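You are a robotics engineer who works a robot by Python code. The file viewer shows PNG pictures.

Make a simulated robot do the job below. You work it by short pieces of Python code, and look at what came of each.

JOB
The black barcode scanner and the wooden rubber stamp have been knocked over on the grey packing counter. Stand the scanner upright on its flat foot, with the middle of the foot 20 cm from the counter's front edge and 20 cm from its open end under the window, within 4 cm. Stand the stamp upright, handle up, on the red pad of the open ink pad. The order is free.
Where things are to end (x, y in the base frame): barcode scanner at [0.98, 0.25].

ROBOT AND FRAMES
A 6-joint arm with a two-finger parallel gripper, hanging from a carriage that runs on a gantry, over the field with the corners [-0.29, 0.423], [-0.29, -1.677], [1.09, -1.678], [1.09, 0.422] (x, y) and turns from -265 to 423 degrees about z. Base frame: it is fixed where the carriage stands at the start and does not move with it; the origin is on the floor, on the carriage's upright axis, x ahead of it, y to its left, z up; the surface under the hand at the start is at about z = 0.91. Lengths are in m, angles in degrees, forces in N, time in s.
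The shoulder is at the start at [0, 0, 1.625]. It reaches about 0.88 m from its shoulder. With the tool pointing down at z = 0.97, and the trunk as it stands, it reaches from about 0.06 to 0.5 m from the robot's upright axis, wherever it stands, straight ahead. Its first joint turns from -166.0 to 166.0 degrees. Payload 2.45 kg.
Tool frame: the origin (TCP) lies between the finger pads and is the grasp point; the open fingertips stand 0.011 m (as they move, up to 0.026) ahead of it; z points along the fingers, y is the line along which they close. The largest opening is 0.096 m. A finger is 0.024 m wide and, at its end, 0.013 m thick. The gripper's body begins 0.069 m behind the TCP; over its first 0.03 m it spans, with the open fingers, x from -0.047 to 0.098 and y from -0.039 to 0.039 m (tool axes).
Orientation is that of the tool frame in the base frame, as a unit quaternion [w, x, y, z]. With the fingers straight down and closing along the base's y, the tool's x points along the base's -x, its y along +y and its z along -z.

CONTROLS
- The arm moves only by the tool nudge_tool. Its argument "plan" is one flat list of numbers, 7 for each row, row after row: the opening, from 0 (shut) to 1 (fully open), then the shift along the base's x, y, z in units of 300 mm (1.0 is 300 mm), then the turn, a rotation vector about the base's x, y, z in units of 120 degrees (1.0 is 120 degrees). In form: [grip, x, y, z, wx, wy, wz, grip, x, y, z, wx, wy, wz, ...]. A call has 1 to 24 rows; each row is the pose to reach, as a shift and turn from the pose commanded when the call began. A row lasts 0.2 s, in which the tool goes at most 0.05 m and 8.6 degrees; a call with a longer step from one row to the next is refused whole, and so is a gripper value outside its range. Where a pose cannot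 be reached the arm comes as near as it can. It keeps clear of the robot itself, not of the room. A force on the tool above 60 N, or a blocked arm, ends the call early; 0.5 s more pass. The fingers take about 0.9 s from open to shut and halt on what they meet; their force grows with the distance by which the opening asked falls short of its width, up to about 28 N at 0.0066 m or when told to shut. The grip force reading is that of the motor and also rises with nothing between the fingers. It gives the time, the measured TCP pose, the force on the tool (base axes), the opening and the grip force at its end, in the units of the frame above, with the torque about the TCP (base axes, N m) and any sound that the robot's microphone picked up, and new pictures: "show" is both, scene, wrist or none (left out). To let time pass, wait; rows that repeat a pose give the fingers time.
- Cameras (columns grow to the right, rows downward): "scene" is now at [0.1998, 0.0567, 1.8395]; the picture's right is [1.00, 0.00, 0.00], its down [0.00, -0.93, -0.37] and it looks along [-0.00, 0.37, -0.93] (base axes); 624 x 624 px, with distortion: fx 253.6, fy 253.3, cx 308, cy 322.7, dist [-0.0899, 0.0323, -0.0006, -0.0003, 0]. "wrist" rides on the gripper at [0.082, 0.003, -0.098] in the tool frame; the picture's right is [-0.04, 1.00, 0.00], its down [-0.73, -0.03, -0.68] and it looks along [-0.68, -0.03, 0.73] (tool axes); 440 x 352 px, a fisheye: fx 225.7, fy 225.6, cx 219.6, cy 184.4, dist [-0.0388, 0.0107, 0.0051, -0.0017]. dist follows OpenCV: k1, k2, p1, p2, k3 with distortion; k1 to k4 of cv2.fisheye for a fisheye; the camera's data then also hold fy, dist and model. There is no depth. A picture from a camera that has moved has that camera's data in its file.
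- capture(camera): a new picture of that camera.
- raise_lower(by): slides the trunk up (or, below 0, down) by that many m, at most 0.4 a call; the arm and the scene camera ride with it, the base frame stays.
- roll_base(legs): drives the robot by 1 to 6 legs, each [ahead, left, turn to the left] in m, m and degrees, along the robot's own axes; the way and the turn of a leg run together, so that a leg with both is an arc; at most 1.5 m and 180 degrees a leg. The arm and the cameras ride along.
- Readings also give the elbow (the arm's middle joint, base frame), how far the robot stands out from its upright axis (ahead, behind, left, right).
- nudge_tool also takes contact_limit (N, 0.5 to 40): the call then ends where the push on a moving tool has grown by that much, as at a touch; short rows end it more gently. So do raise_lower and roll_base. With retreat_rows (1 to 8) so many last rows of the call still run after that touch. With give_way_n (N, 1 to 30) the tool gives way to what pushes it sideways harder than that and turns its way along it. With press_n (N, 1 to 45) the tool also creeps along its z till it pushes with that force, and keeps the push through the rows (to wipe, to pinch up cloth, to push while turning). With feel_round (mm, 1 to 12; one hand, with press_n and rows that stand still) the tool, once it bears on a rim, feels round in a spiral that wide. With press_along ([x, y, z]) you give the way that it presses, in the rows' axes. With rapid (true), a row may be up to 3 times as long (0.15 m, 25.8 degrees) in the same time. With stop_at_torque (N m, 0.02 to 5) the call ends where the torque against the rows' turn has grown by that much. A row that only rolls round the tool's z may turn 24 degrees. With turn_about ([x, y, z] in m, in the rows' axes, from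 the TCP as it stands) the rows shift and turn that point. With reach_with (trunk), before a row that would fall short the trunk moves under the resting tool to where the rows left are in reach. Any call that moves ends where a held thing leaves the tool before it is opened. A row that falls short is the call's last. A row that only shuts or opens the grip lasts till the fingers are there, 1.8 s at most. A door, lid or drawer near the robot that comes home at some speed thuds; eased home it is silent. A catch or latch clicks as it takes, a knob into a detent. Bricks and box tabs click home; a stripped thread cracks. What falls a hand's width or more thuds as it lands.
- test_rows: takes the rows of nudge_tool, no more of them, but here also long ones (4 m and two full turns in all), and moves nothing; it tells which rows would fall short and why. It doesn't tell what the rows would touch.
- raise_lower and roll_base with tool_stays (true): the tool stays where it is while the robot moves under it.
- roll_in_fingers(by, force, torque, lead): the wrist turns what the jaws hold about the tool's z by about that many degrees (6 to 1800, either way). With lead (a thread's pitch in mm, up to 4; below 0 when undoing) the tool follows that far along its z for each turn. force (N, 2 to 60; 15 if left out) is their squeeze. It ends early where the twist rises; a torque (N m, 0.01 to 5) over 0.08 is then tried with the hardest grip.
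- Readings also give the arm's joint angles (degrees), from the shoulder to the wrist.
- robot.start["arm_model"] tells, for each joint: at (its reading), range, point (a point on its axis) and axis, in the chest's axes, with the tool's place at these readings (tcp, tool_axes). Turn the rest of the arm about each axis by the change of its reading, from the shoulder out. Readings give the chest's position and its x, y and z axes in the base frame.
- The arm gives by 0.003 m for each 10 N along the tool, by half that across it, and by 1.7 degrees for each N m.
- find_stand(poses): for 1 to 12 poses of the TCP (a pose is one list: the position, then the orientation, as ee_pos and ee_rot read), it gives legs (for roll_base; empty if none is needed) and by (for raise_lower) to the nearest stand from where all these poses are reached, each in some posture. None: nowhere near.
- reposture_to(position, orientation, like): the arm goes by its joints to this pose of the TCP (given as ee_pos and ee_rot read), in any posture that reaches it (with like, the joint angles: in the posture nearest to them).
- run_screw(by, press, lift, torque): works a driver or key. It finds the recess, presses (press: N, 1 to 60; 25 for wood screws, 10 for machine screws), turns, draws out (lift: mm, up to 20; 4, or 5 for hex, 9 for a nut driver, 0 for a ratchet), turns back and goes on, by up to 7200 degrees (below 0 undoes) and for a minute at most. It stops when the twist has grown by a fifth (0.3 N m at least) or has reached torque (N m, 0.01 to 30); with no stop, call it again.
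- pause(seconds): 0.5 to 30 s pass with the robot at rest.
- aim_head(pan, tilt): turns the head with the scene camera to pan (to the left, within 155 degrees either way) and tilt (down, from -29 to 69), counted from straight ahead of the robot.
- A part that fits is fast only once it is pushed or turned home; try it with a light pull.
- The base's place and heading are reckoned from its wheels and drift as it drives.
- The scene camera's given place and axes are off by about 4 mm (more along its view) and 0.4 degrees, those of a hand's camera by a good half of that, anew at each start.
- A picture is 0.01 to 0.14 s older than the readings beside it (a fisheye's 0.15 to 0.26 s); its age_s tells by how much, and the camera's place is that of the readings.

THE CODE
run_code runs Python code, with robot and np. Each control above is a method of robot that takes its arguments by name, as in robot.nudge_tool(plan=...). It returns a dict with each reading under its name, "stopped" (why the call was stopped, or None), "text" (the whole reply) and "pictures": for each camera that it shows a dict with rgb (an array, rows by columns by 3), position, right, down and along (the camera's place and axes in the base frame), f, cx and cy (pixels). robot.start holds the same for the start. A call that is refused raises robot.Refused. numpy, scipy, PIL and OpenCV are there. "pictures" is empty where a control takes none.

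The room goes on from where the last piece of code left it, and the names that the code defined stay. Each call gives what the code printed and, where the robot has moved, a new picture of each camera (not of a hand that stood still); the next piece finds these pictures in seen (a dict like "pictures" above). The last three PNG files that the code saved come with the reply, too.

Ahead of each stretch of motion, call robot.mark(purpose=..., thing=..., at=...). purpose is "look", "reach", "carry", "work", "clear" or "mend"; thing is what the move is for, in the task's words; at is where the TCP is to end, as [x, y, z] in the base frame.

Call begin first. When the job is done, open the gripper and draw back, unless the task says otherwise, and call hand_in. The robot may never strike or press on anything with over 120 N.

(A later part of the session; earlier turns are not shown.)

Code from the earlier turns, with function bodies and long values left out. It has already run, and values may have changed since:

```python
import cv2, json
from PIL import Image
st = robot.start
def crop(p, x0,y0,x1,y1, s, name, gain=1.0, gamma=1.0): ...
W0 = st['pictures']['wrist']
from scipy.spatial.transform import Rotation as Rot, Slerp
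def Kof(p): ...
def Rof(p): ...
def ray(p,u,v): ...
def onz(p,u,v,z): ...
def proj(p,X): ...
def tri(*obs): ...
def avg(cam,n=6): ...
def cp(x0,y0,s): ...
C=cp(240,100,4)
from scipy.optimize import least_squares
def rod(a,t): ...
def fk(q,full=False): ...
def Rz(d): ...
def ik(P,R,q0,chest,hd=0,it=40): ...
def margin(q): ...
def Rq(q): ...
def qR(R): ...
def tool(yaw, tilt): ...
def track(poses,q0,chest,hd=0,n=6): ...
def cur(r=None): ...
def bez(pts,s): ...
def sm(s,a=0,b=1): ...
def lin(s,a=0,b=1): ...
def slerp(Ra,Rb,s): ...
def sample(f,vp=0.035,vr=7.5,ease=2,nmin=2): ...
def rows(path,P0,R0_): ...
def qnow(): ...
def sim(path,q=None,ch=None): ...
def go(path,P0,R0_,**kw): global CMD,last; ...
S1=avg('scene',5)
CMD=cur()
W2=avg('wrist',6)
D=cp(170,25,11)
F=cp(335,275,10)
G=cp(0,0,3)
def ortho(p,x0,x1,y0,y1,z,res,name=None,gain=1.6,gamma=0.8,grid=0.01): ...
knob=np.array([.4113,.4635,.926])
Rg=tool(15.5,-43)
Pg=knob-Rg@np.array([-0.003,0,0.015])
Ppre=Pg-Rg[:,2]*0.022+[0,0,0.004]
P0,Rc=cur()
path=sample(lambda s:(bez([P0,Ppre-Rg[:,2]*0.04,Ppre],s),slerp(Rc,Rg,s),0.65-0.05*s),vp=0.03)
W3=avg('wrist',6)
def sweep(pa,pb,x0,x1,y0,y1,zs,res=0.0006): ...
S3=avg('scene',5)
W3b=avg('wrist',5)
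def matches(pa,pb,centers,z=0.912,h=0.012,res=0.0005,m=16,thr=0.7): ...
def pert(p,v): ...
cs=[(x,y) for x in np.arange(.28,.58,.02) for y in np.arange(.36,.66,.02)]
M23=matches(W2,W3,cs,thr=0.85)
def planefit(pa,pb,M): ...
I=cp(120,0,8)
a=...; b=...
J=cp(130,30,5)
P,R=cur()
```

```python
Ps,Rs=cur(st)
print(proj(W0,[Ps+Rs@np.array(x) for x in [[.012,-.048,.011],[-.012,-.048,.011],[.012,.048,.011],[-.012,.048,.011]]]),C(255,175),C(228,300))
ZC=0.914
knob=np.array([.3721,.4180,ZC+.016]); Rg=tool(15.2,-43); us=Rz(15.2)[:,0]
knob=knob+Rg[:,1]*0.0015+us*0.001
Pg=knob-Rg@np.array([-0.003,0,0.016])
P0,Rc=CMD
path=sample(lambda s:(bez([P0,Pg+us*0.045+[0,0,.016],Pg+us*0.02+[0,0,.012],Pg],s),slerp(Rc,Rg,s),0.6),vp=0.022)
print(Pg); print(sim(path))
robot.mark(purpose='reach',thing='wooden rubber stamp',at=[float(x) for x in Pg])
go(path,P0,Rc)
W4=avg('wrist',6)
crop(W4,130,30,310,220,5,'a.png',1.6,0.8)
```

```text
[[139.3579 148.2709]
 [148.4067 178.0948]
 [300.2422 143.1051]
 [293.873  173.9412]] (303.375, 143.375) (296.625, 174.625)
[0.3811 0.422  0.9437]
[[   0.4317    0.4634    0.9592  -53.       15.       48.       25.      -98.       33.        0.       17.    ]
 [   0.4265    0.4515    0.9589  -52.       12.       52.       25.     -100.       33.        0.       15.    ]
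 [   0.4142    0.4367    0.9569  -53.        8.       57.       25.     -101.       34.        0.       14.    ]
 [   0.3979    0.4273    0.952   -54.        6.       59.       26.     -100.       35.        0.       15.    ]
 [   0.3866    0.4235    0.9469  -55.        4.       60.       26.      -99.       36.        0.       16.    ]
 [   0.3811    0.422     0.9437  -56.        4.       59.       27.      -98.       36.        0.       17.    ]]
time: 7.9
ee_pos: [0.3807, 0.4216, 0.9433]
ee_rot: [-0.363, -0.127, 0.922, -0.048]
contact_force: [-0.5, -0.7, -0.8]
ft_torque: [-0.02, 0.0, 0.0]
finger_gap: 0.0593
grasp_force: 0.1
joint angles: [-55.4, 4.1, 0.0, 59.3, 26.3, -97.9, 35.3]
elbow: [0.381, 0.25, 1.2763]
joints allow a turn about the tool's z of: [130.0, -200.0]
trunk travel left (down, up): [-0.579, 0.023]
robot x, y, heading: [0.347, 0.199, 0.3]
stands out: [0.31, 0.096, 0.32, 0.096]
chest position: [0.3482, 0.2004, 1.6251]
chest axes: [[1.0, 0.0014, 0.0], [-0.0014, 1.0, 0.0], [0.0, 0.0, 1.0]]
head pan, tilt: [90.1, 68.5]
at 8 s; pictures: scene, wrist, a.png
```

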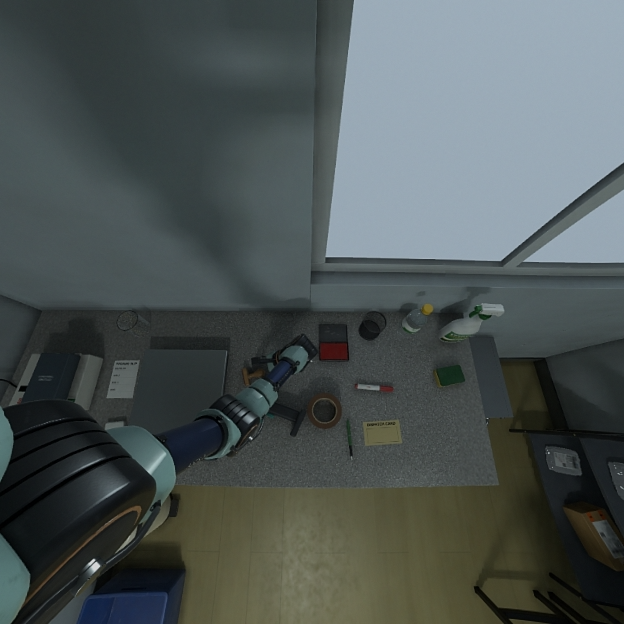

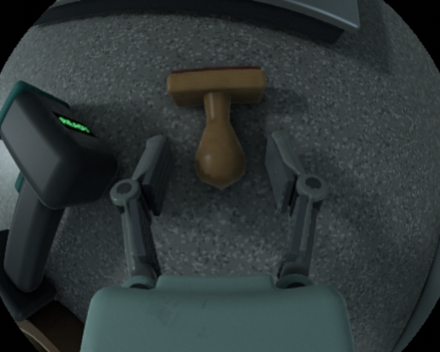

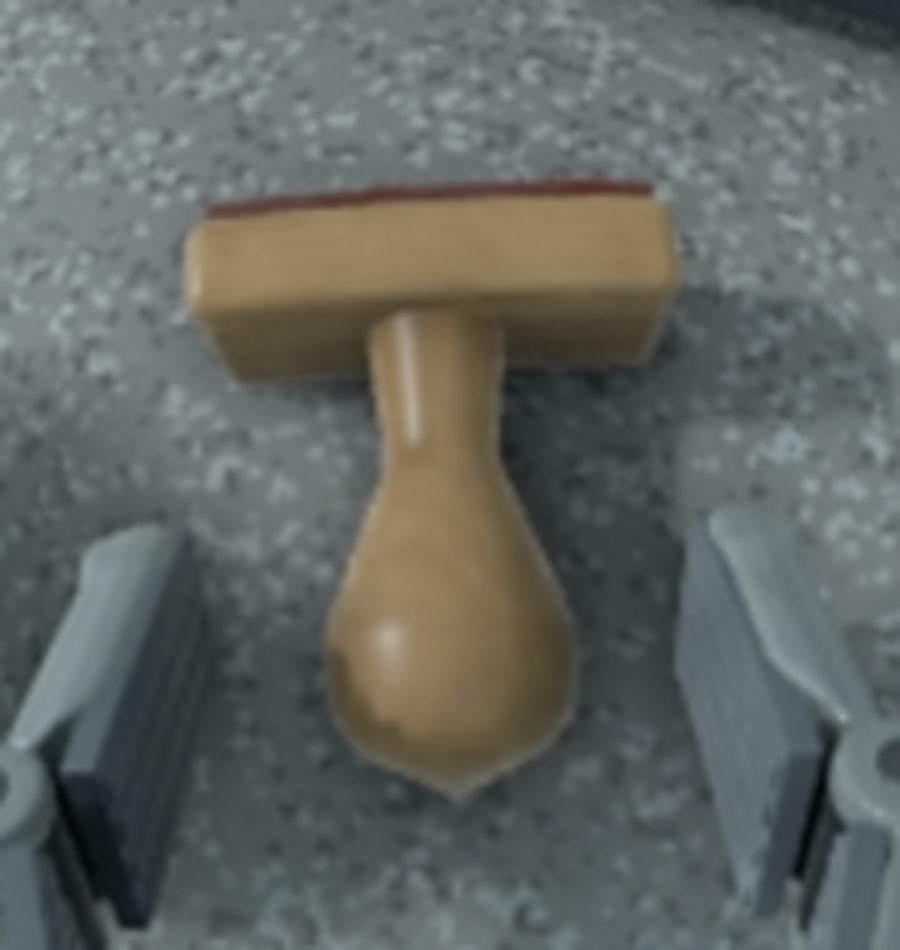

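```python
M34=matches(W3,W4,cs,thr=0.85); print(len(M34)); v=planefit(W3,W4,M34)
a3,a4=pert(W3,v[1:7]),pert(W4,v[7:13])
P,R=cur()
pts={}
for nm,u3,u4 in [('knob',I(455,678),J(452,662)),('rubL',I(192,208),J(208,206)),('rubR',I(728,130),J(652,181)),('topL',I(172,308),J(197,314)),('topR',I(748,240),J(668,287)),('botL',I(238,433),J(236,381)),('botR',I(752,378),J(647,361)),('neck',I(463,465),J(442,462))]:
    X,e=tri((a3,*u3),(a4,*u4)); pts[nm]=X; print(nm,X,e,'tool',R.T@(X-P),'u',(X-P)@us)
```

```text
79
z 0.9209789338526887 a [-0.0874  0.1948  0.0104] [-0.     -0.0001  0.0006] b [-0.0245  0.0698  0.0038] [ 0.      0.0001 -0.0006] rms 0.01927322319155677
knob [0.3743 0.4198 0.9373] [0.0, 0.0] tool [ 0.0008 -0.0001  0.0089] u -0.006669238203896231
rubL [0.3253 0.3759 0.9467] [0.0003, 0.0003] tool [ 0.0505 -0.0291  0.0422] u -0.06548569052097783
rubR [0.3102 0.4296 0.9484] [0.0001, 0.0001] tool [0.0515 0.0267 0.0411] u -0.06589568311649818
topL [0.3409 0.3804 0.9484] [0.0002, 0.0002] tool [ 0.0398 -0.029   0.0298] u -0.04923224115693371
topR [0.3229 0.4346 0.945 ] [0.0001, 0.0001] tool [0.0392 0.0281 0.0344] u -0.05234000570274836
botL [0.3408 0.3798 0.9231] [0.0, 0.0] tool [ 0.0227 -0.0296  0.0486] u -0.04949147581644543
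botR [0.325  0.435  0.9233] [0.0005, 0.0005] tool [0.0229 0.0278 0.0488] u -0.05019542327762558
neck [0.35   0.4125 0.9361] [0.0001, 0.0001] tool [ 0.0185 -0.0005  0.0271] u -0.03201656169751948
at 8 s; pictures: none, as the robot has not moved
```

```python
P0,Rc=CMD
go([(P0,Rc,0.0)],P0,Rc)
W5=avg('wrist',6)
crop(W5,130,30,310,220,5,'a.png',1.6,0.8)
K_=cp(220,300,7)
print('pad from here',[onz(S3,*K_(*q),0.928) for q in [(702,415),(896,415),(889,302)]])
def fixw(p): 
    q=dict(p); q['position']=np.array(p['position'])+0.006*np.array(p['along']); return q
print([onz(fixw(W2),*G(*q),0.928) for q in [(752,787),(587,758)]])
print([onz(S1,*F(*q),0.928) for q in [(693,209),(716,349),(957,350),(933,210)]])
print(tri((S1,*F(716,349)),(S3,*K_(702,415))),tri((S1,*F(957,350)),(S3,*K_(896,415))),tri((S1,*F(933,210)),(S3,*K_(889,302))))
```

```text
time: 8.6
ee_pos: [0.3806, 0.4215, 0.9433]
ee_rot: [-0.363, -0.127, 0.922, -0.048]
contact_force: [1.1, 0.4, 0.8]
mean force: [0.02, -0.24, 0.29]
ft_torque: [0.0, -0.05, 0.0]
finger_gap: 0.0302
grasp_force: 27.5
joint angles: [-55.4, 4.1, 0.0, 59.3, 26.4, -97.9, 35.3]
elbow: [0.381, 0.25, 1.2763]
joints allow a turn about the tool's z of: [130.0, -200.0]
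trunk travel left (down, up): [-0.579, 0.023]
robot x, y, heading: [0.347, 0.199, 0.3]
stands out: [0.31, 0.096, 0.32, 0.096]
chest position: [0.3482, 0.2004, 1.6251]
chest axes: [[1.0, 0.0015, 0.0], [-0.0015, 1.0, 0.0], [0.0, 0.0, 1.0]]
head pan, tilt: [90.1, 68.5]
pad from here [array([0.5896, 0.4743, 0.928 ]), array([0.6915, 0.4744, 0.928 ]), array([0.6909, 0.5364, 0.928 ])]
[array([0.5855, 0.5318, 0.928 ]), array([0.5846, 0.4694, 0.928 ])]
[array([0.591 , 0.5369, 0.928 ]), array([0.5914, 0.4739, 0.928 ]), array([0.6913, 0.474 , 0.928 ]), array([0.6926, 0.5374, 0.928 ])]
(array([0.5898, 0.473 , 0.9312]), [0.0006, 0.0006]) (array([0.6917, 0.4745, 0.9271]), [0.0001, 0.0001]) (array([0.6901, 0.535 , 0.9326]), [0.0, 0.0])
at 9 s; pictures: scene, wrist, a.png
```

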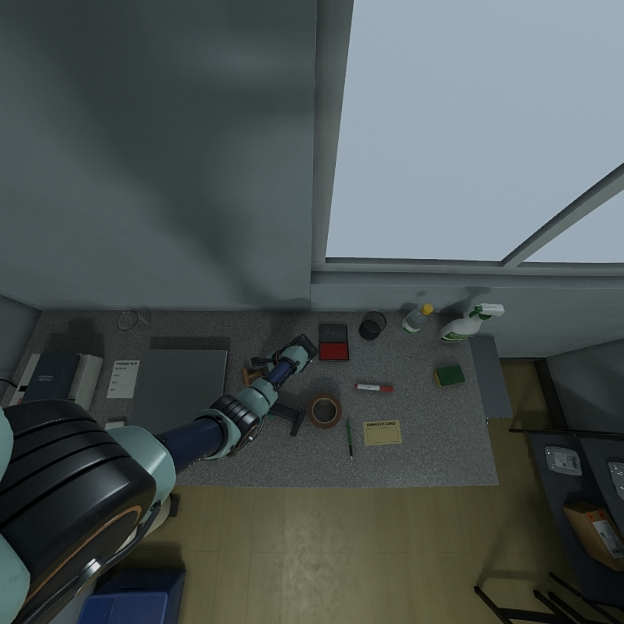

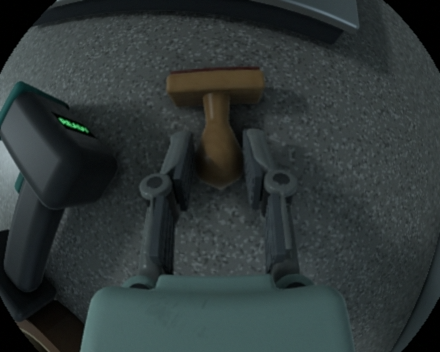

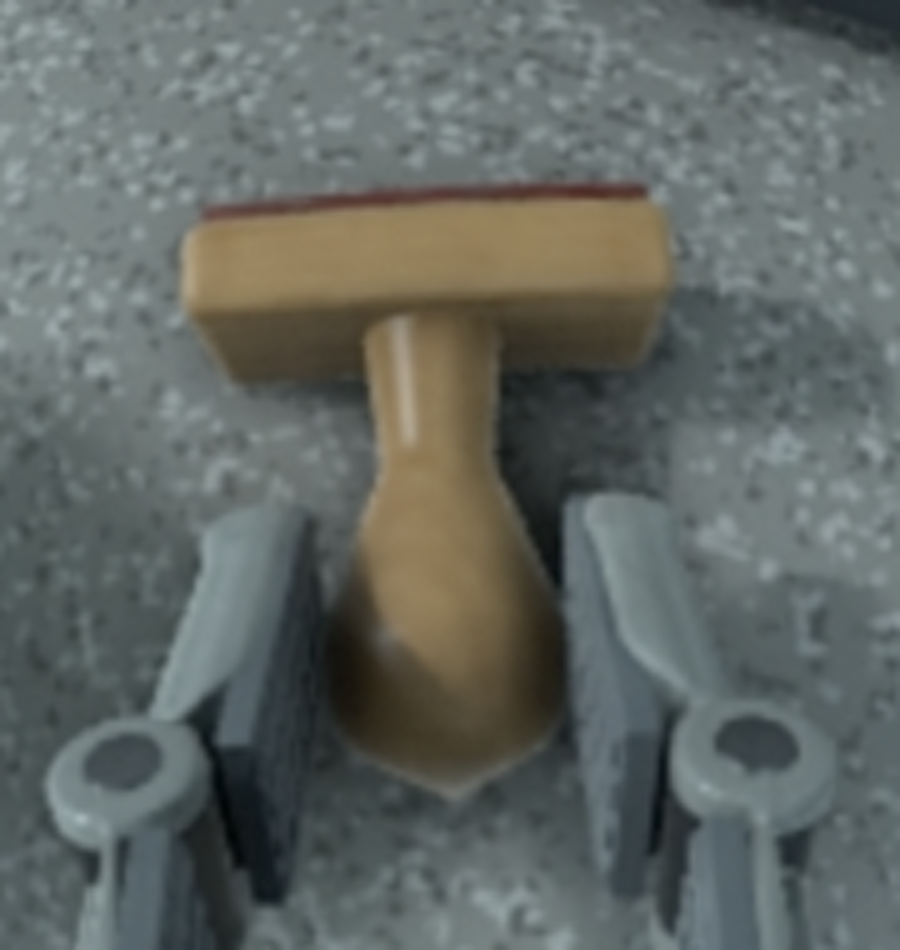

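```python
kt=np.array([-0.003,0,0.0133]); Rp=tool(88,44)
Pp=np.array([.638,.503,.928+.059])-Rp@kt; Ph=Pp+[0,0,.016]
P0,Rc=CMD
path=sample(lambda s:(bez([P0,P0+[.0,.01,.11],Ph+[-.04,0,.06],Ph],s),slerp(Rc,Rp,0.5*sm(s,.02,.98)+0.5*lin(s,.05,.95)),0.0),vp=0.035,vr=7.8)
print(len(path),Pp); print(sim(path))
for P,R,g in path[::2]:
    print('cam',P+R@[.082,0,-.098],'corner',P+R@[.098,0,-.069],'stamp',P+R@[.038,0,.056])
print(robot.test_rows(plan=rows(path,P0,Rc))['text'])
```

```text
17 [0.6376 0.4916 0.9945]
[[   0.3819    0.4232    0.955   -56.        3.       63.       27.     -100.       37.        0.       15.    ]
 [   0.3874    0.4265    0.9744  -56.        0.       72.       26.     -103.       37.        0.       12.    ]
 [   0.3998    0.4316    0.9941  -56.       -2.       81.       24.     -105.       34.        0.       10.    ]
 [   0.4146    0.4368    1.0083  -56.       -4.       87.       21.     -105.       29.        0.       10.    ]
 [   0.4307    0.442     1.0191  -55.       -5.       92.       19.     -104.       23.        0.       11.    ]
 [   0.4478    0.4473    1.0274  -54.       -6.       96.       17.     -102.       17.        0.       13.    ]
 [   0.4655    0.4525    1.0339  -53.       -7.       99.       16.     -100.       11.        0.       15.    ]
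 [   0.4838    0.4576    1.0388  -51.       -8.      101.       15.      -96.        3.        0.       19.    ]
 [   0.5024    0.4627    1.0421  -49.       -8.      103.       15.      -92.       -4.        0.       23.    ]
 [   0.5213    0.4677    1.0441  -46.       -9.      103.       16.      -88.      -12.        0.       27.    ]
 [   0.5404    0.4726    1.0447  -43.       -9.      102.       18.      -83.      -21.        0.       32.    ]
 [   0.5597    0.4773    1.0438  -40.       -9.      101.       21.      -78.      -31.        0.       37.    ]
 [   0.5791    0.4818    1.0411  -36.       -8.       98.       26.      -73.      -41.        0.       42.    ]
 [   0.5985    0.4859    1.0362  -32.       -7.       94.       31.      -69.      -53.        0.       46.    ]
 [   0.6177    0.4895    1.0279  -29.       -5.       88.       38.      -65.      -66.        0.       50.    ]
 [   0.6302    0.4912    1.019   -26.       -3.       83.       43.      -63.      -76.        0.       52.    ]
 [   0.6376    0.4916    1.0105  -26.       -2.       79.       44.      -62.      -78.        0.       53.    ]]
cam [0.3885 0.425  1.0826] corner [0.3581 0.4167 1.0723] stamp [0.3182 0.4059 0.94  ]
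cam [0.3933 0.4159 1.1208] corner [0.3653 0.4061 1.106 ] stamp [0.3404 0.4102 0.9697]
cam [0.4108 0.4025 1.1389] corner [0.3867 0.3922 1.1188] stamp [0.3788 0.4182 0.9828]
cam [0.4369 0.3893 1.1412] corner [0.4173 0.3799 1.1162] stamp [0.4228 0.4293 0.9868]
cam [0.4703 0.3778 1.132 ] corner [0.4557 0.3707 1.1032] stamp [0.4699 0.4434 0.986 ]
cam [0.5105 0.3691 1.1135] corner [0.5009 0.3657 1.082 ] stamp [0.5186 0.4601 0.9819]
cam [0.5568 0.3645 1.0866] corner [0.5519 0.3658 1.0539] stamp [0.5676 0.4784 0.9745]
cam [0.6079 0.3639 1.0496] corner [0.6071 0.3706 1.0171] stamp [0.6153 0.497  0.9607]
cam [0.6332 0.3646 1.024 ] corner [0.6335 0.3733 0.992 ] stamp [0.638  0.5032 0.9438]
every row is in reach
at 9 s; pictures: scene, wrist
```

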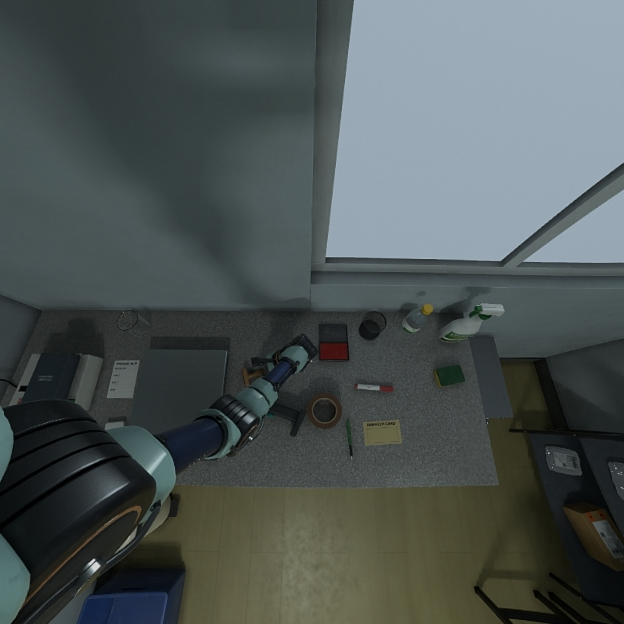

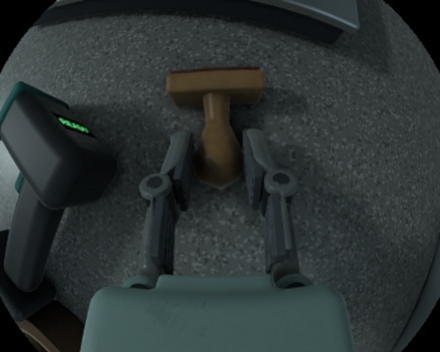

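```python
robot.mark(purpose='carry',thing='wooden rubber stamp',at=[float(x) for x in Pp])
go(path,P0,Rc)
W6=avg('wrist',6); S6=avg('scene',5)
crop(W6,110,0,330,220,4,'a.png',1.5,0.8)
crop(S6,240,310,380,450,7,'b.png',1.6,0.8)
```

```text
time: 12.5
ee_pos: [0.639, 0.4907, 1.0096]
ee_rot: [0.271, -0.645, 0.666, 0.26]
contact_force: [-0.1, 0.0, -1.0]
ft_torque: [0.04, 0.01, 0.01]
finger_gap: 0.0302
grasp_force: 28.0
joint angles: [-25.4, -1.4, 0.0, 78.9, 44.4, -62.0, -78.8]
elbow: [0.3706, 0.2109, 1.2703]
joints allow a turn about the tool's z of: [250.0, -90.0]
trunk travel left (down, up): [-0.579, 0.023]
robot x, y, heading: [0.347, 0.199, 0.3]
stands out: [0.332, 0.094, 0.318, 0.094]
chest position: [0.3481, 0.2004, 1.6251]
chest axes: [[1.0, 0.0015, -0.0001], [-0.0015, 1.0, -0.0001], [0.0001, 0.0001, 1.0]]
head pan, tilt: [90.1, 68.5]
at 12 s; pictures: scene, wrist, a.png, b.png
```

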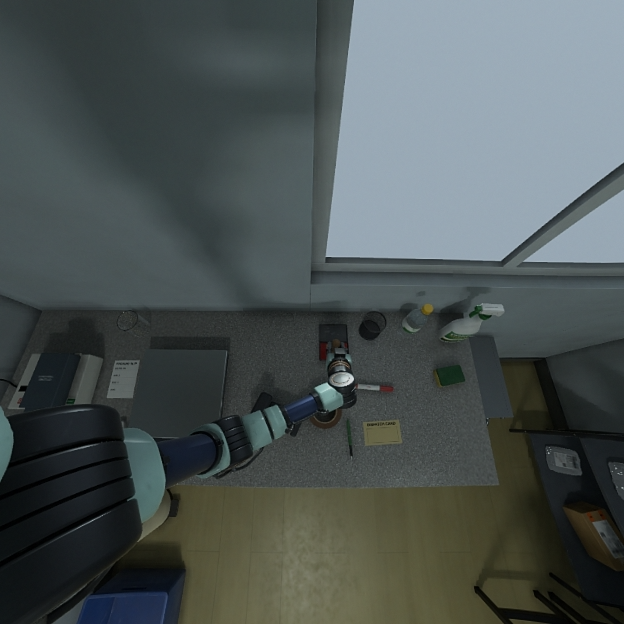

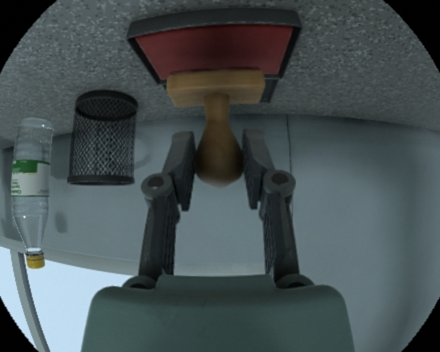

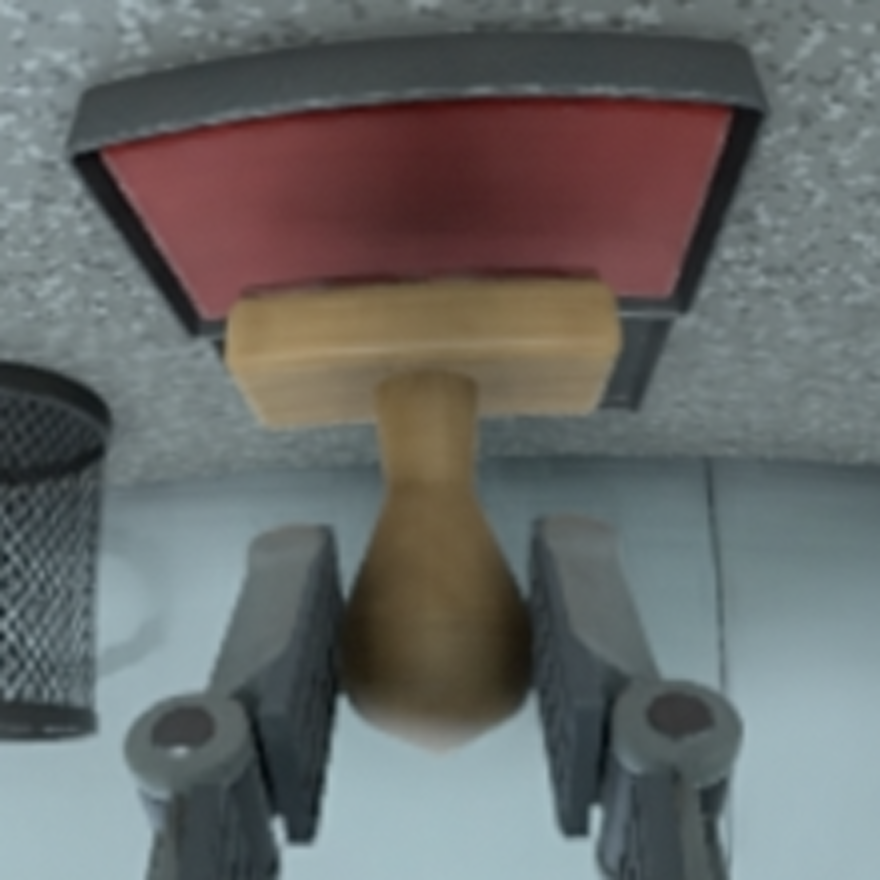

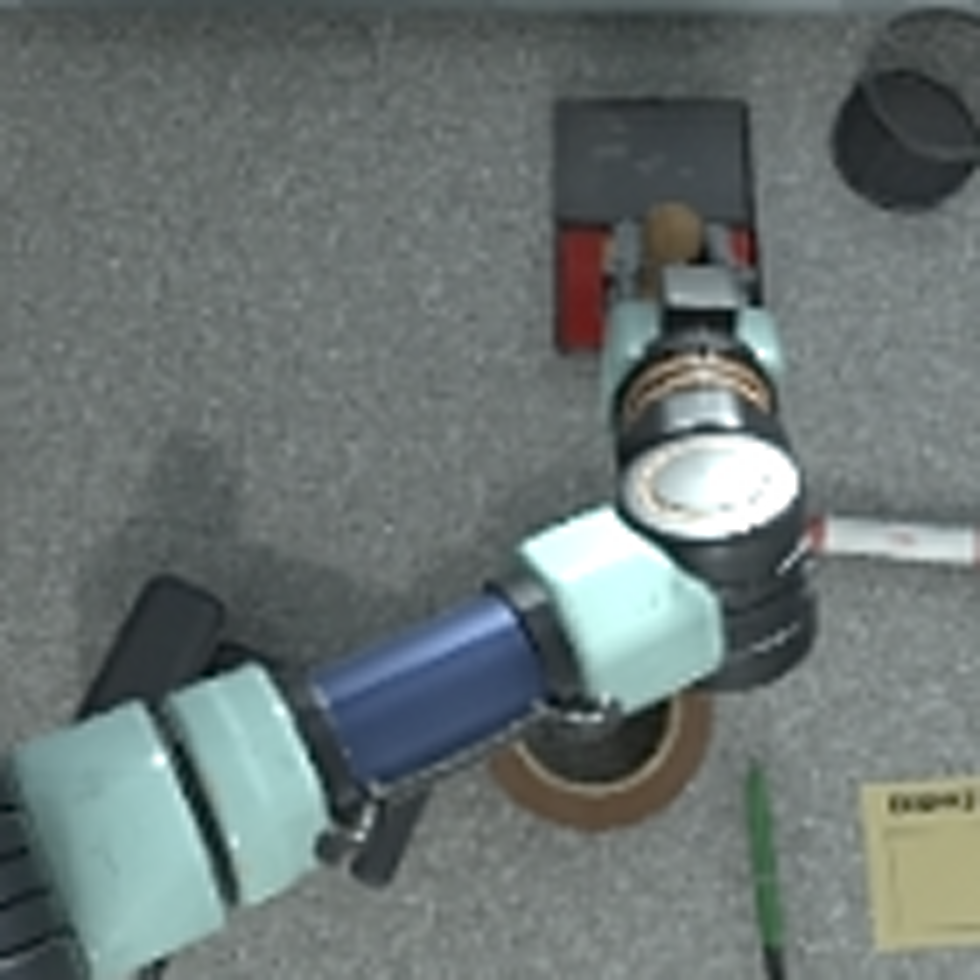

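```python
L=cp(110,0,4); w=fixw(W6); P,R=cur()
print('box bottom',onz(w,*L(82,90),ZC),onz(w,*L(746,43),ZC))
for z in [.924,.926,.928]:
    print(z,'rim',[onz(w,*L(*q),z) for q in [(68,155),(767,110),(195,336),(690,313)]])
print('red',[onz(w,*L(*q),.924) for q in [(102,152),(731,108),(202,320),(674,296)]])
# stamp pose in the hand: rotation about the knob that best fits the block's corners
Pq,Rq_=np.array([.3807,.4216,.9433]),Rq([-0.363,-0.127,0.922,-0.048])
camR=Rof(W4); cpos=np.array(W4['position'])
mod={k:(x-np.array(a4['position']))@Rof(a4) for k,x in pts.items()}
obs={'rubL':L(243,289),'rubR':L(600,272),'botL':L(270,428),'botR':L(596,412)}
for ang in [-4,-3,-2,-1,0,1,2,3,4]:
    out=[]
    for k in obs:
        X=mod['knob']+rod([1,0,0],np.radians(ang))@(mod[k]-mod['knob']); out.append(proj(W6,np.array(W6['position'])+Rof(W6)@X)[0][1]-obs[k][1])
    print(ang,np.array(out))
print('tool tilt',np.degrees(np.arccos(-R[2,2])),'y',R[:,1])
print('knob',P+R@kt)
a=np.asarray(W5['rgb'])[55:200,150:290];b=np.asarray(W6['rgb'])[55:200,150:290]
crop(np.hstack([a,b]),0,0,280,145,5,'a.png',1.6,.8)
```

```text
box bottom [0.6902 0.4643 0.914 ] [0.5874 0.4644 0.914 ]
0.924 rim [array([0.6929, 0.4694, 0.924 ]), array([0.5849, 0.4701, 0.924 ]), array([0.6924, 0.5374, 0.924 ]), array([0.5849, 0.5383, 0.924 ])]
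0.926 rim [array([0.6917, 0.4674, 0.926 ]), array([0.5858, 0.4681, 0.926 ]), array([0.6911, 0.5339, 0.926 ]), array([0.5858, 0.5349, 0.926 ])]
0.928 rim [array([0.6904, 0.4654, 0.928 ]), array([0.5868, 0.466 , 0.928 ]), array([0.6899, 0.5305, 0.928 ]), array([0.5867, 0.5314, 0.928 ])]
red [array([0.6875, 0.4708, 0.924 ]), array([0.5906, 0.4705, 0.924 ]), array([0.6887, 0.5308, 0.924 ]), array([0.5897, 0.5312, 0.924 ])]
-4 [1.3838 0.5524 1.9523 2.3722]
-3 [ 0.7923 -0.0431  1.2374  1.6544]
-2 [ 0.2181 -0.6205  0.5314  0.946 ]
-1 [-0.3385 -1.1794 -0.1653  0.2474]
0 [-0.8771 -1.7193 -0.8526 -0.4411]
1 [-1.3972 -2.2397 -1.5302 -1.1195]
2 [-1.8984 -2.7401 -2.1981 -1.7875]
3 [-2.3801 -3.22   -2.8559 -2.4448]
4 [-2.8419 -3.6789 -3.5034 -3.0913]
tool tilt 44.10271291798307 y [-0.9994  0.0334 -0.0033]
knob [0.6394 0.5021 1.0021]
at 12 s; pictures: a.png
```

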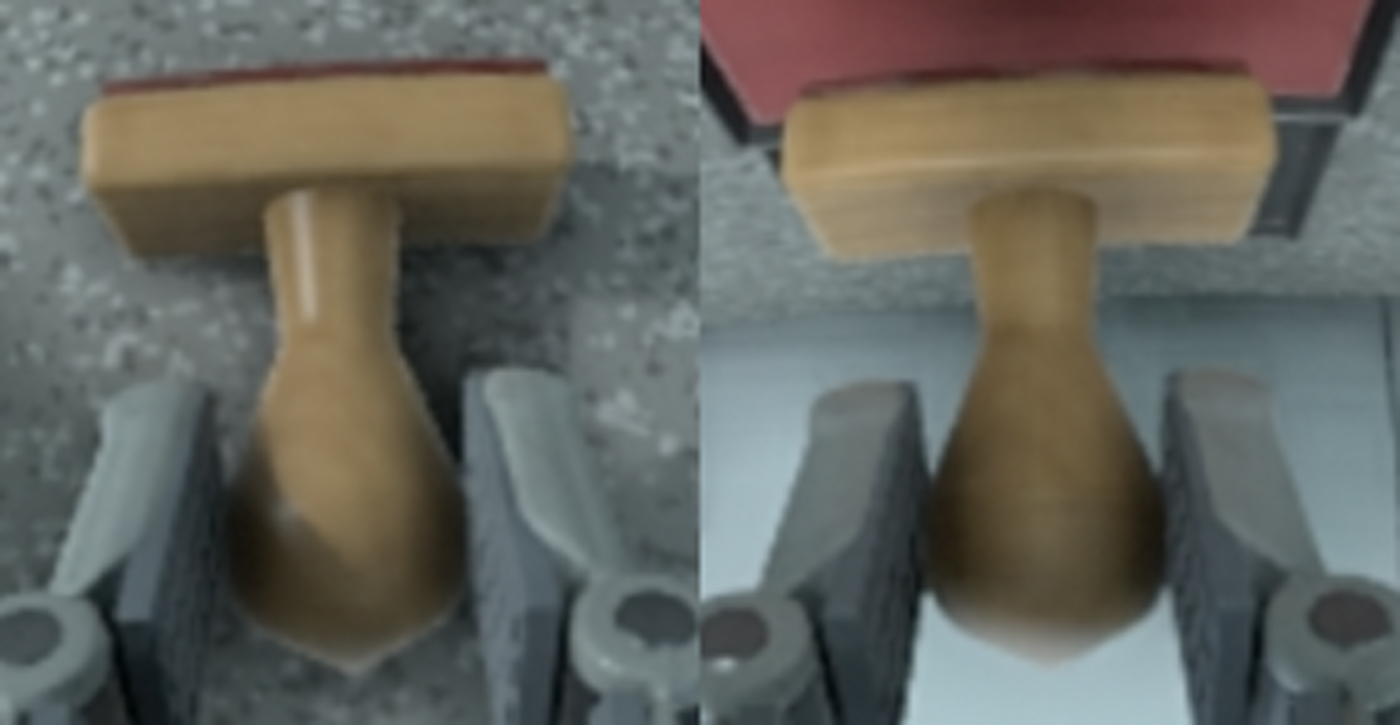

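```python
P0,Rc=CMD
dz=[.005,.010,.013,.015,.0165,.018,.019,.020,.021,.022,.023,.024]
path=[(P0+np.array([-.0007,-.002,0])*min(1,d/.013)+[0,0,-d],Rc,0.0) for d in dz]
go(path,P0,Rc,contact_limit=2.5)
W7=avg('wrist',5)
crop(W7,110,0,330,220,4,'a.png',1.5,0.8)
```

```text
time: 14.5
ee_pos: [0.6379, 0.4892, 0.9938]
ee_rot: [0.27, -0.645, 0.666, 0.261]
contact_force: [-0.1, 0.9, 0.6]
ft_torque: [0.01, 0.04, 0.02]
finger_gap: 0.0302
grasp_force: 28.3
joint angles: [-25.1, -0.6, 0.0, 74.8, 45.7, -59.9, -81.8]
elbow: [0.3748, 0.2114, 1.2715]
joints allow a turn about the tool's z of: [250.0, -90.0]
trunk travel left (down, up): [-0.579, 0.023]
robot x, y, heading: [0.347, 0.199, 0.3]
stands out: [0.33, 0.094, 0.315, 0.094]
chest position: [0.3482, 0.2004, 1.6251]
chest axes: [[1.0, 0.0015, 0.0], [-0.0015, 1.0, 0.0], [0.0, 0.0, 1.0]]
head pan, tilt: [90.1, 68.5]
stopped in row 8: the force on the tool changed by as much as was asked; the commanded pose now lies on the row's line, as far along as the tool got
at 14 s; pictures: scene, wrist, a.png
```

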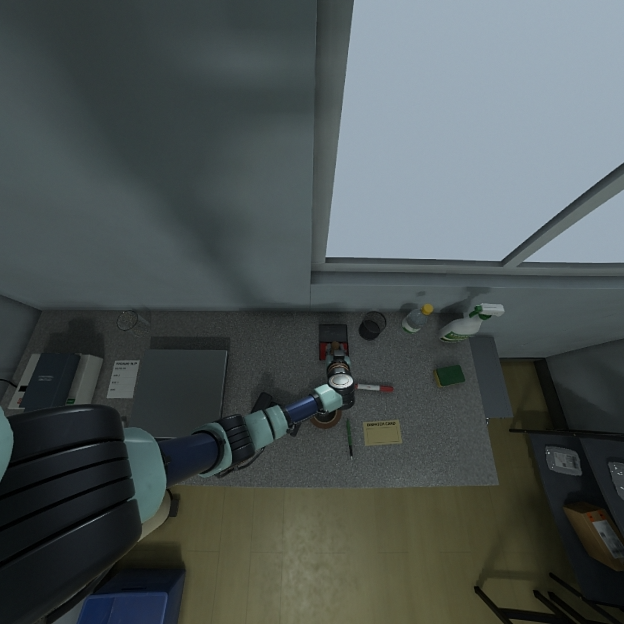

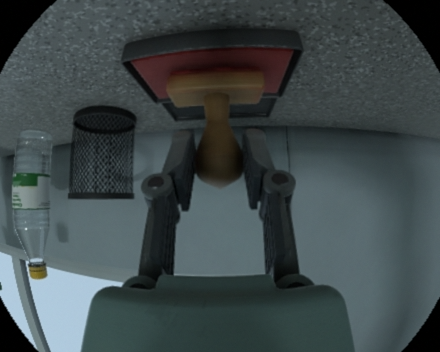

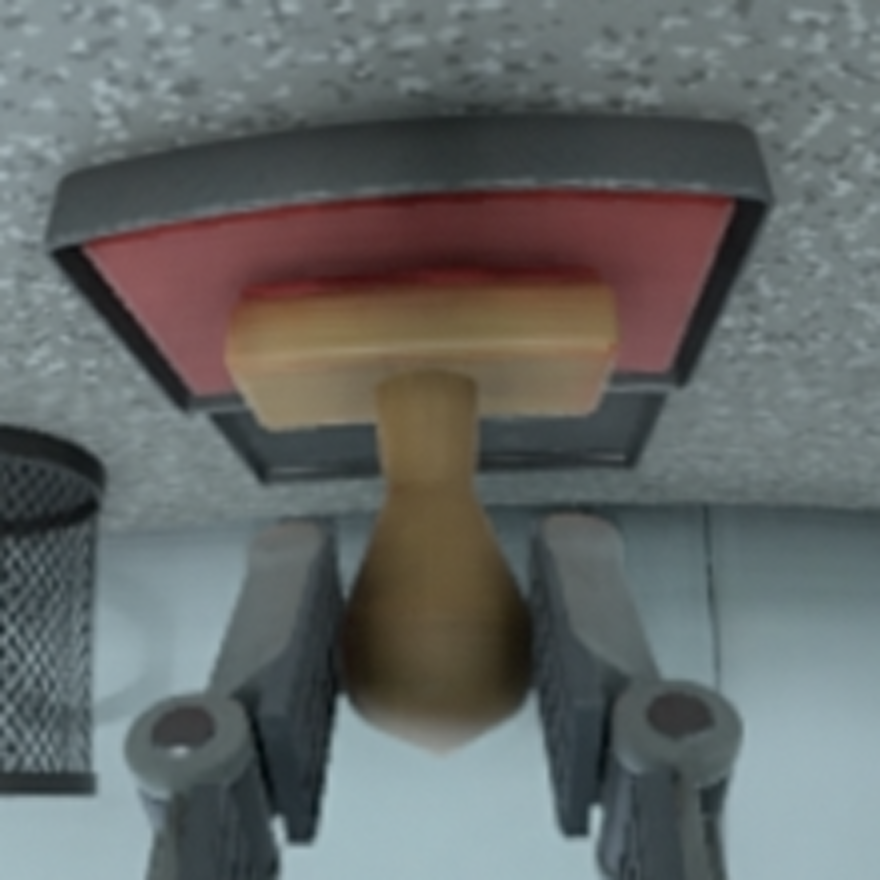

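```python
P0,Rc=CMD
Pb=P0-Rc[:,2]*0.05+[0,0,.008]
robot.mark(purpose='clear',thing='wooden rubber stamp',at=[float(x) for x in Pb])
path=[(P0,Rc,0.62)]+sample(lambda s:(P0+(Pb-P0)*s,Rc,0.62+0.13*s),vp=0.03)
go(path,P0,Rc)
W8=avg('wrist',5); S8=avg('scene',5)
crop(W8,110,0,330,220,4,'a.png',1.5,0.8)
a=ortho(fixw(W2),.32,.58,.18,.38,.962,0.0004,gain=2); b=ortho(S1,.32,.58,.18,.38,.962,0.0004,gain=2)
c=ortho(fixw(W2),.32,.58,.18,.38,.982,0.0004,gain=2); d=ortho(S3,.32,.58,.18,.38,.982,0.0004,gain=2)
Image.fromarray(np.vstack([np.hstack([a,b]),np.hstack([c,d])])).save('b.png')
```

```text
time: 16.6
ee_pos: [0.636, 0.4535, 1.0373]
ee_rot: [0.271, -0.644, 0.668, 0.258]
contact_force: [0.5, 0.0, 0.2]
ft_torque: [0.03, -0.01, 0.04]
finger_gap: 0.0725
grasp_force: 0.1
joint angles: [-19.3, -5.6, 0.0, 88.8, 43.4, -70.1, -79.2]
elbow: [0.3492, 0.2015, 1.2734]
joints allow a turn about the tool's z of: [250.0, -90.0]
trunk travel left (down, up): [-0.579, 0.023]
robot x, y, heading: [0.347, 0.199, 0.3]
stands out: [0.346, 0.094, 0.277, 0.094]
chest position: [0.3482, 0.2004, 1.6251]
chest axes: [[1.0, 0.0015, 0.0], [-0.0015, 1.0, 0.0], [0.0, 0.0, 1.0]]
head pan, tilt: [90.1, 68.5]
at 17 s; pictures: scene, wrist, a.png, b.png
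```

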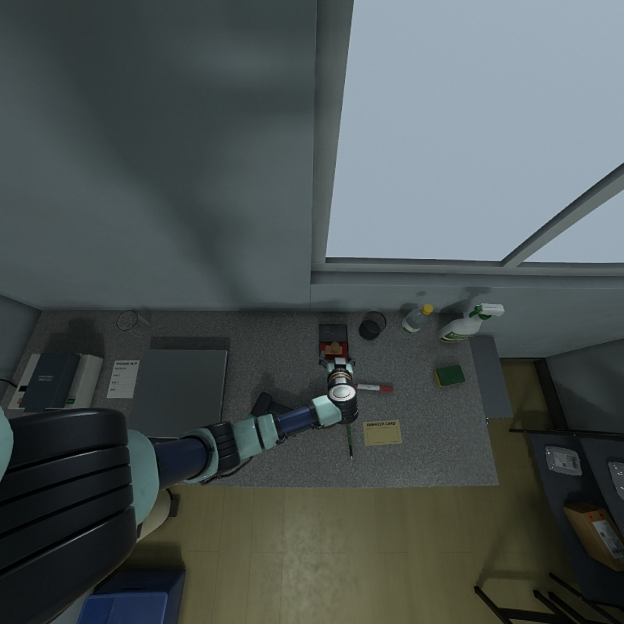

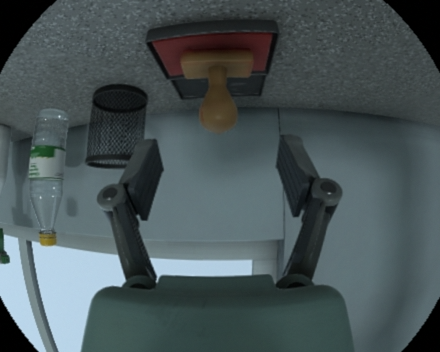

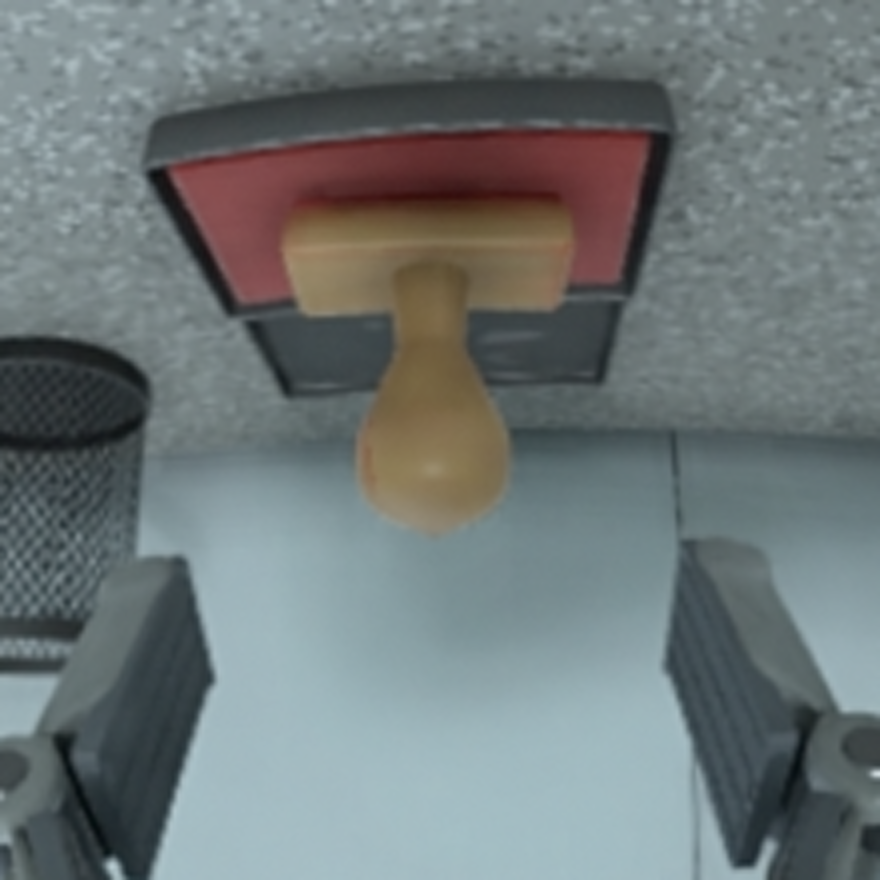

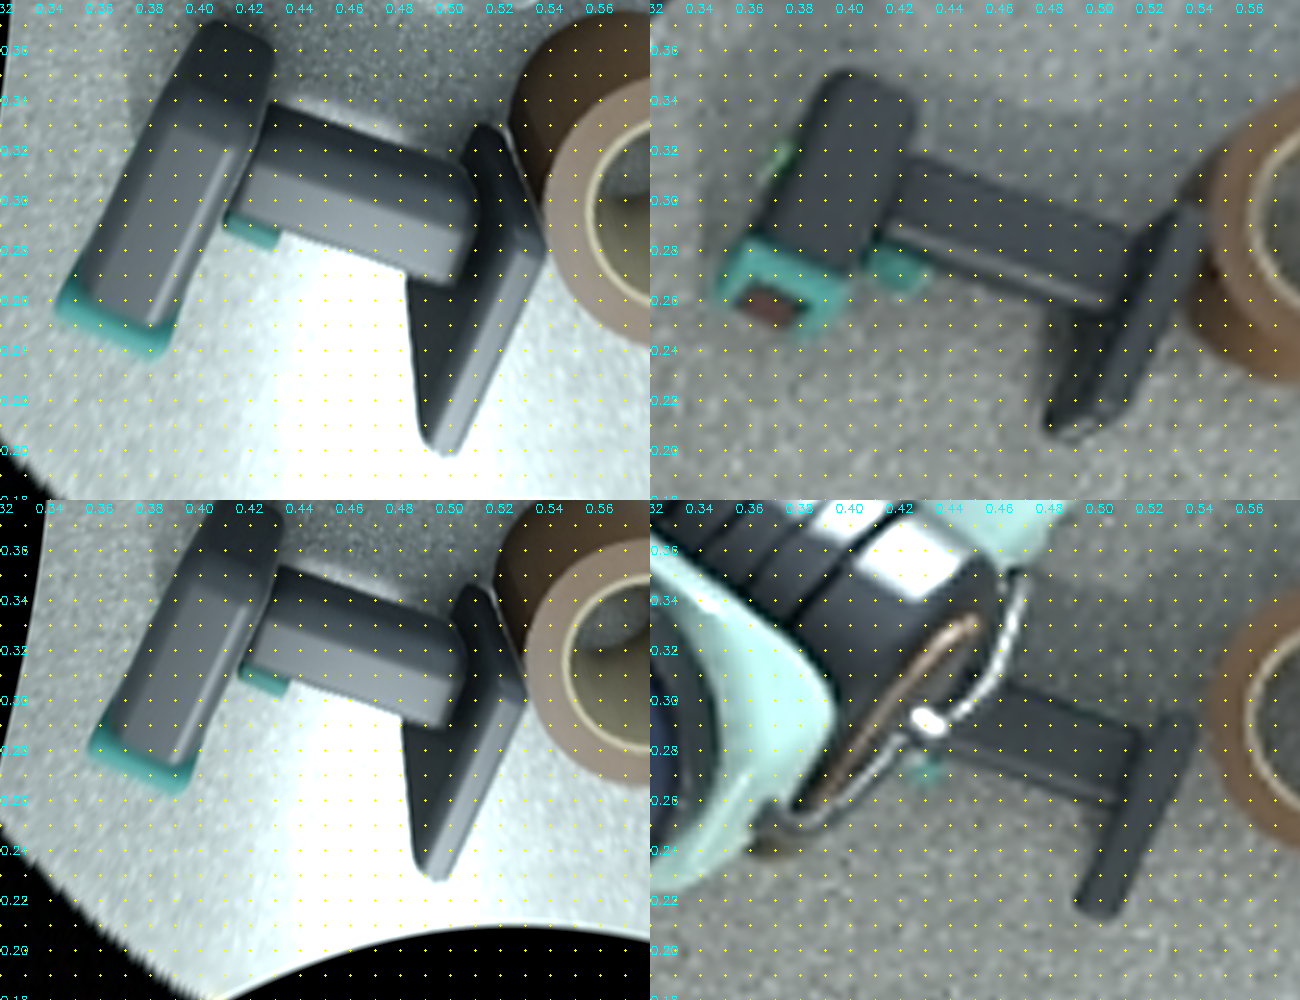

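```python
P0,Rc=CMD
Rs_=tool(-16.5,12); Pgs=np.array([.466,.285,.950]); Ppre=Pgs-Rs_[:,2]*0.07
path=sample(lambda s:(bez([P0,P0+[-.03,-.06,.04],Ppre-Rs_[:,2]*0.06+[.02,.01,0],Ppre],s),slerp(Rc,Rs_,lin(s,0,.92)),0.75),vp=0.04,vr=8.2)
o=sim(path); print(o)
t=robot.test_rows(plan=rows(path,P0,Rc))['text']; print(t)
if 'every row is in reach' in t and o[:,-1].min()>3:
    robot.mark(purpose='reach',thing='black barcode scanner',at=[float(x) for x in Pgs])
    go(path,P0,Rc)
    W9=avg('wrist',6); S9=avg('scene',5)
    crop(W9,70,0,370,300,3.5,'a.png',1.7,0.8)
    a=ortho(fixw(W9),.32,.58,.18,.38,.960,0.0004,gain=2); b=ortho(fixw(W9),.32,.58,.18,.38,.978,0.0004,gain=2)
    Image.fromarray(np.hstack([a,b])).save('b.png')
```

```text
[[  0.6346   0.4503   1.0403 -19.      -7.      91.      42.     -70.     -76.       0.      45.    ]
 [  0.6292   0.4419   1.0453 -20.      -9.      95.      40.     -69.     -70.       0.      46.    ]
 [  0.6188   0.4286   1.0517 -20.     -13.     100.      36.     -67.     -60.       0.      47.    ]
 [  0.6063   0.415    1.0569 -21.     -17.     106.      32.     -66.     -50.       0.      41.    ]
 [  0.5919   0.401    1.0609 -23.     -21.     110.      27.     -64.     -39.       0.      37.    ]
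 [  0.5763   0.387    1.0637 -25.     -25.     114.      22.     -63.     -28.       0.      33.    ]
 [  0.5598   0.3732   1.0652 -28.     -29.     118.      15.     -62.     -16.       0.      29.    ]
 [  0.543    0.3597   1.0654 -32.     -32.     120.       9.     -61.      -3.       0.      27.    ]
 [  0.5262   0.3467   1.0643 -37.     -34.     122.       3.     -62.      12.       0.      25.    ]
 [  0.5101   0.3345   1.0618 -43.     -36.     123.      -3.     -64.      26.       0.      24.    ]
 [  0.495    0.3233   1.0578 -48.     -37.     124.      -8.     -67.      40.       0.      23.    ]
 [  0.4814   0.3132   1.0525 -53.     -37.     123.     -11.     -71.      53.       0.      24.    ]
 [  0.4698   0.3045   1.0457 -57.     -37.     122.     -12.     -75.      63.       0.      25.    ]
 [  0.4607   0.2974   1.0374 -59.     -36.     121.     -12.     -79.      72.       0.      26.    ]
 [  0.4557   0.2931   1.0301 -59.     -35.     119.     -12.     -81.      77.       0.      28.    ]
 [  0.452    0.2891   1.0185 -60.     -36.     117.     -12.     -79.      78.       0.      30.    ]]
every row is in reach
time: 20.2
ee_pos: [0.4519, 0.2889, 1.0173]
ee_rot: [0.102, 0.142, 0.984, -0.017]
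contact_force: [0.1, 0.5, -0.1]
ft_torque: [-0.02, 0.02, -0.03]
finger_gap: 0.0725
grasp_force: 0.1
joint angles: [-59.2, -35.5, 0.0, 116.9, -11.9, -78.9, 77.8]
elbow: [0.2587, 0.0488, 1.3139]
joints allow a turn about the tool's z of: [90.0, -250.0]
trunk travel left (down, up): [-0.579, 0.023]
robot x, y, heading: [0.347, 0.199, 0.3]
stands out: [0.31, 0.161, 0.155, 0.227]
chest position: [0.3482, 0.2004, 1.6251]
chest axes: [[1.0, 0.0015, 0.0], [-0.0015, 1.0, 0.0], [0.0, 0.0, 1.0]]
head pan, tilt: [90.1, 68.5]
at 20 s; pictures: scene, wrist, a.png, b.png
```

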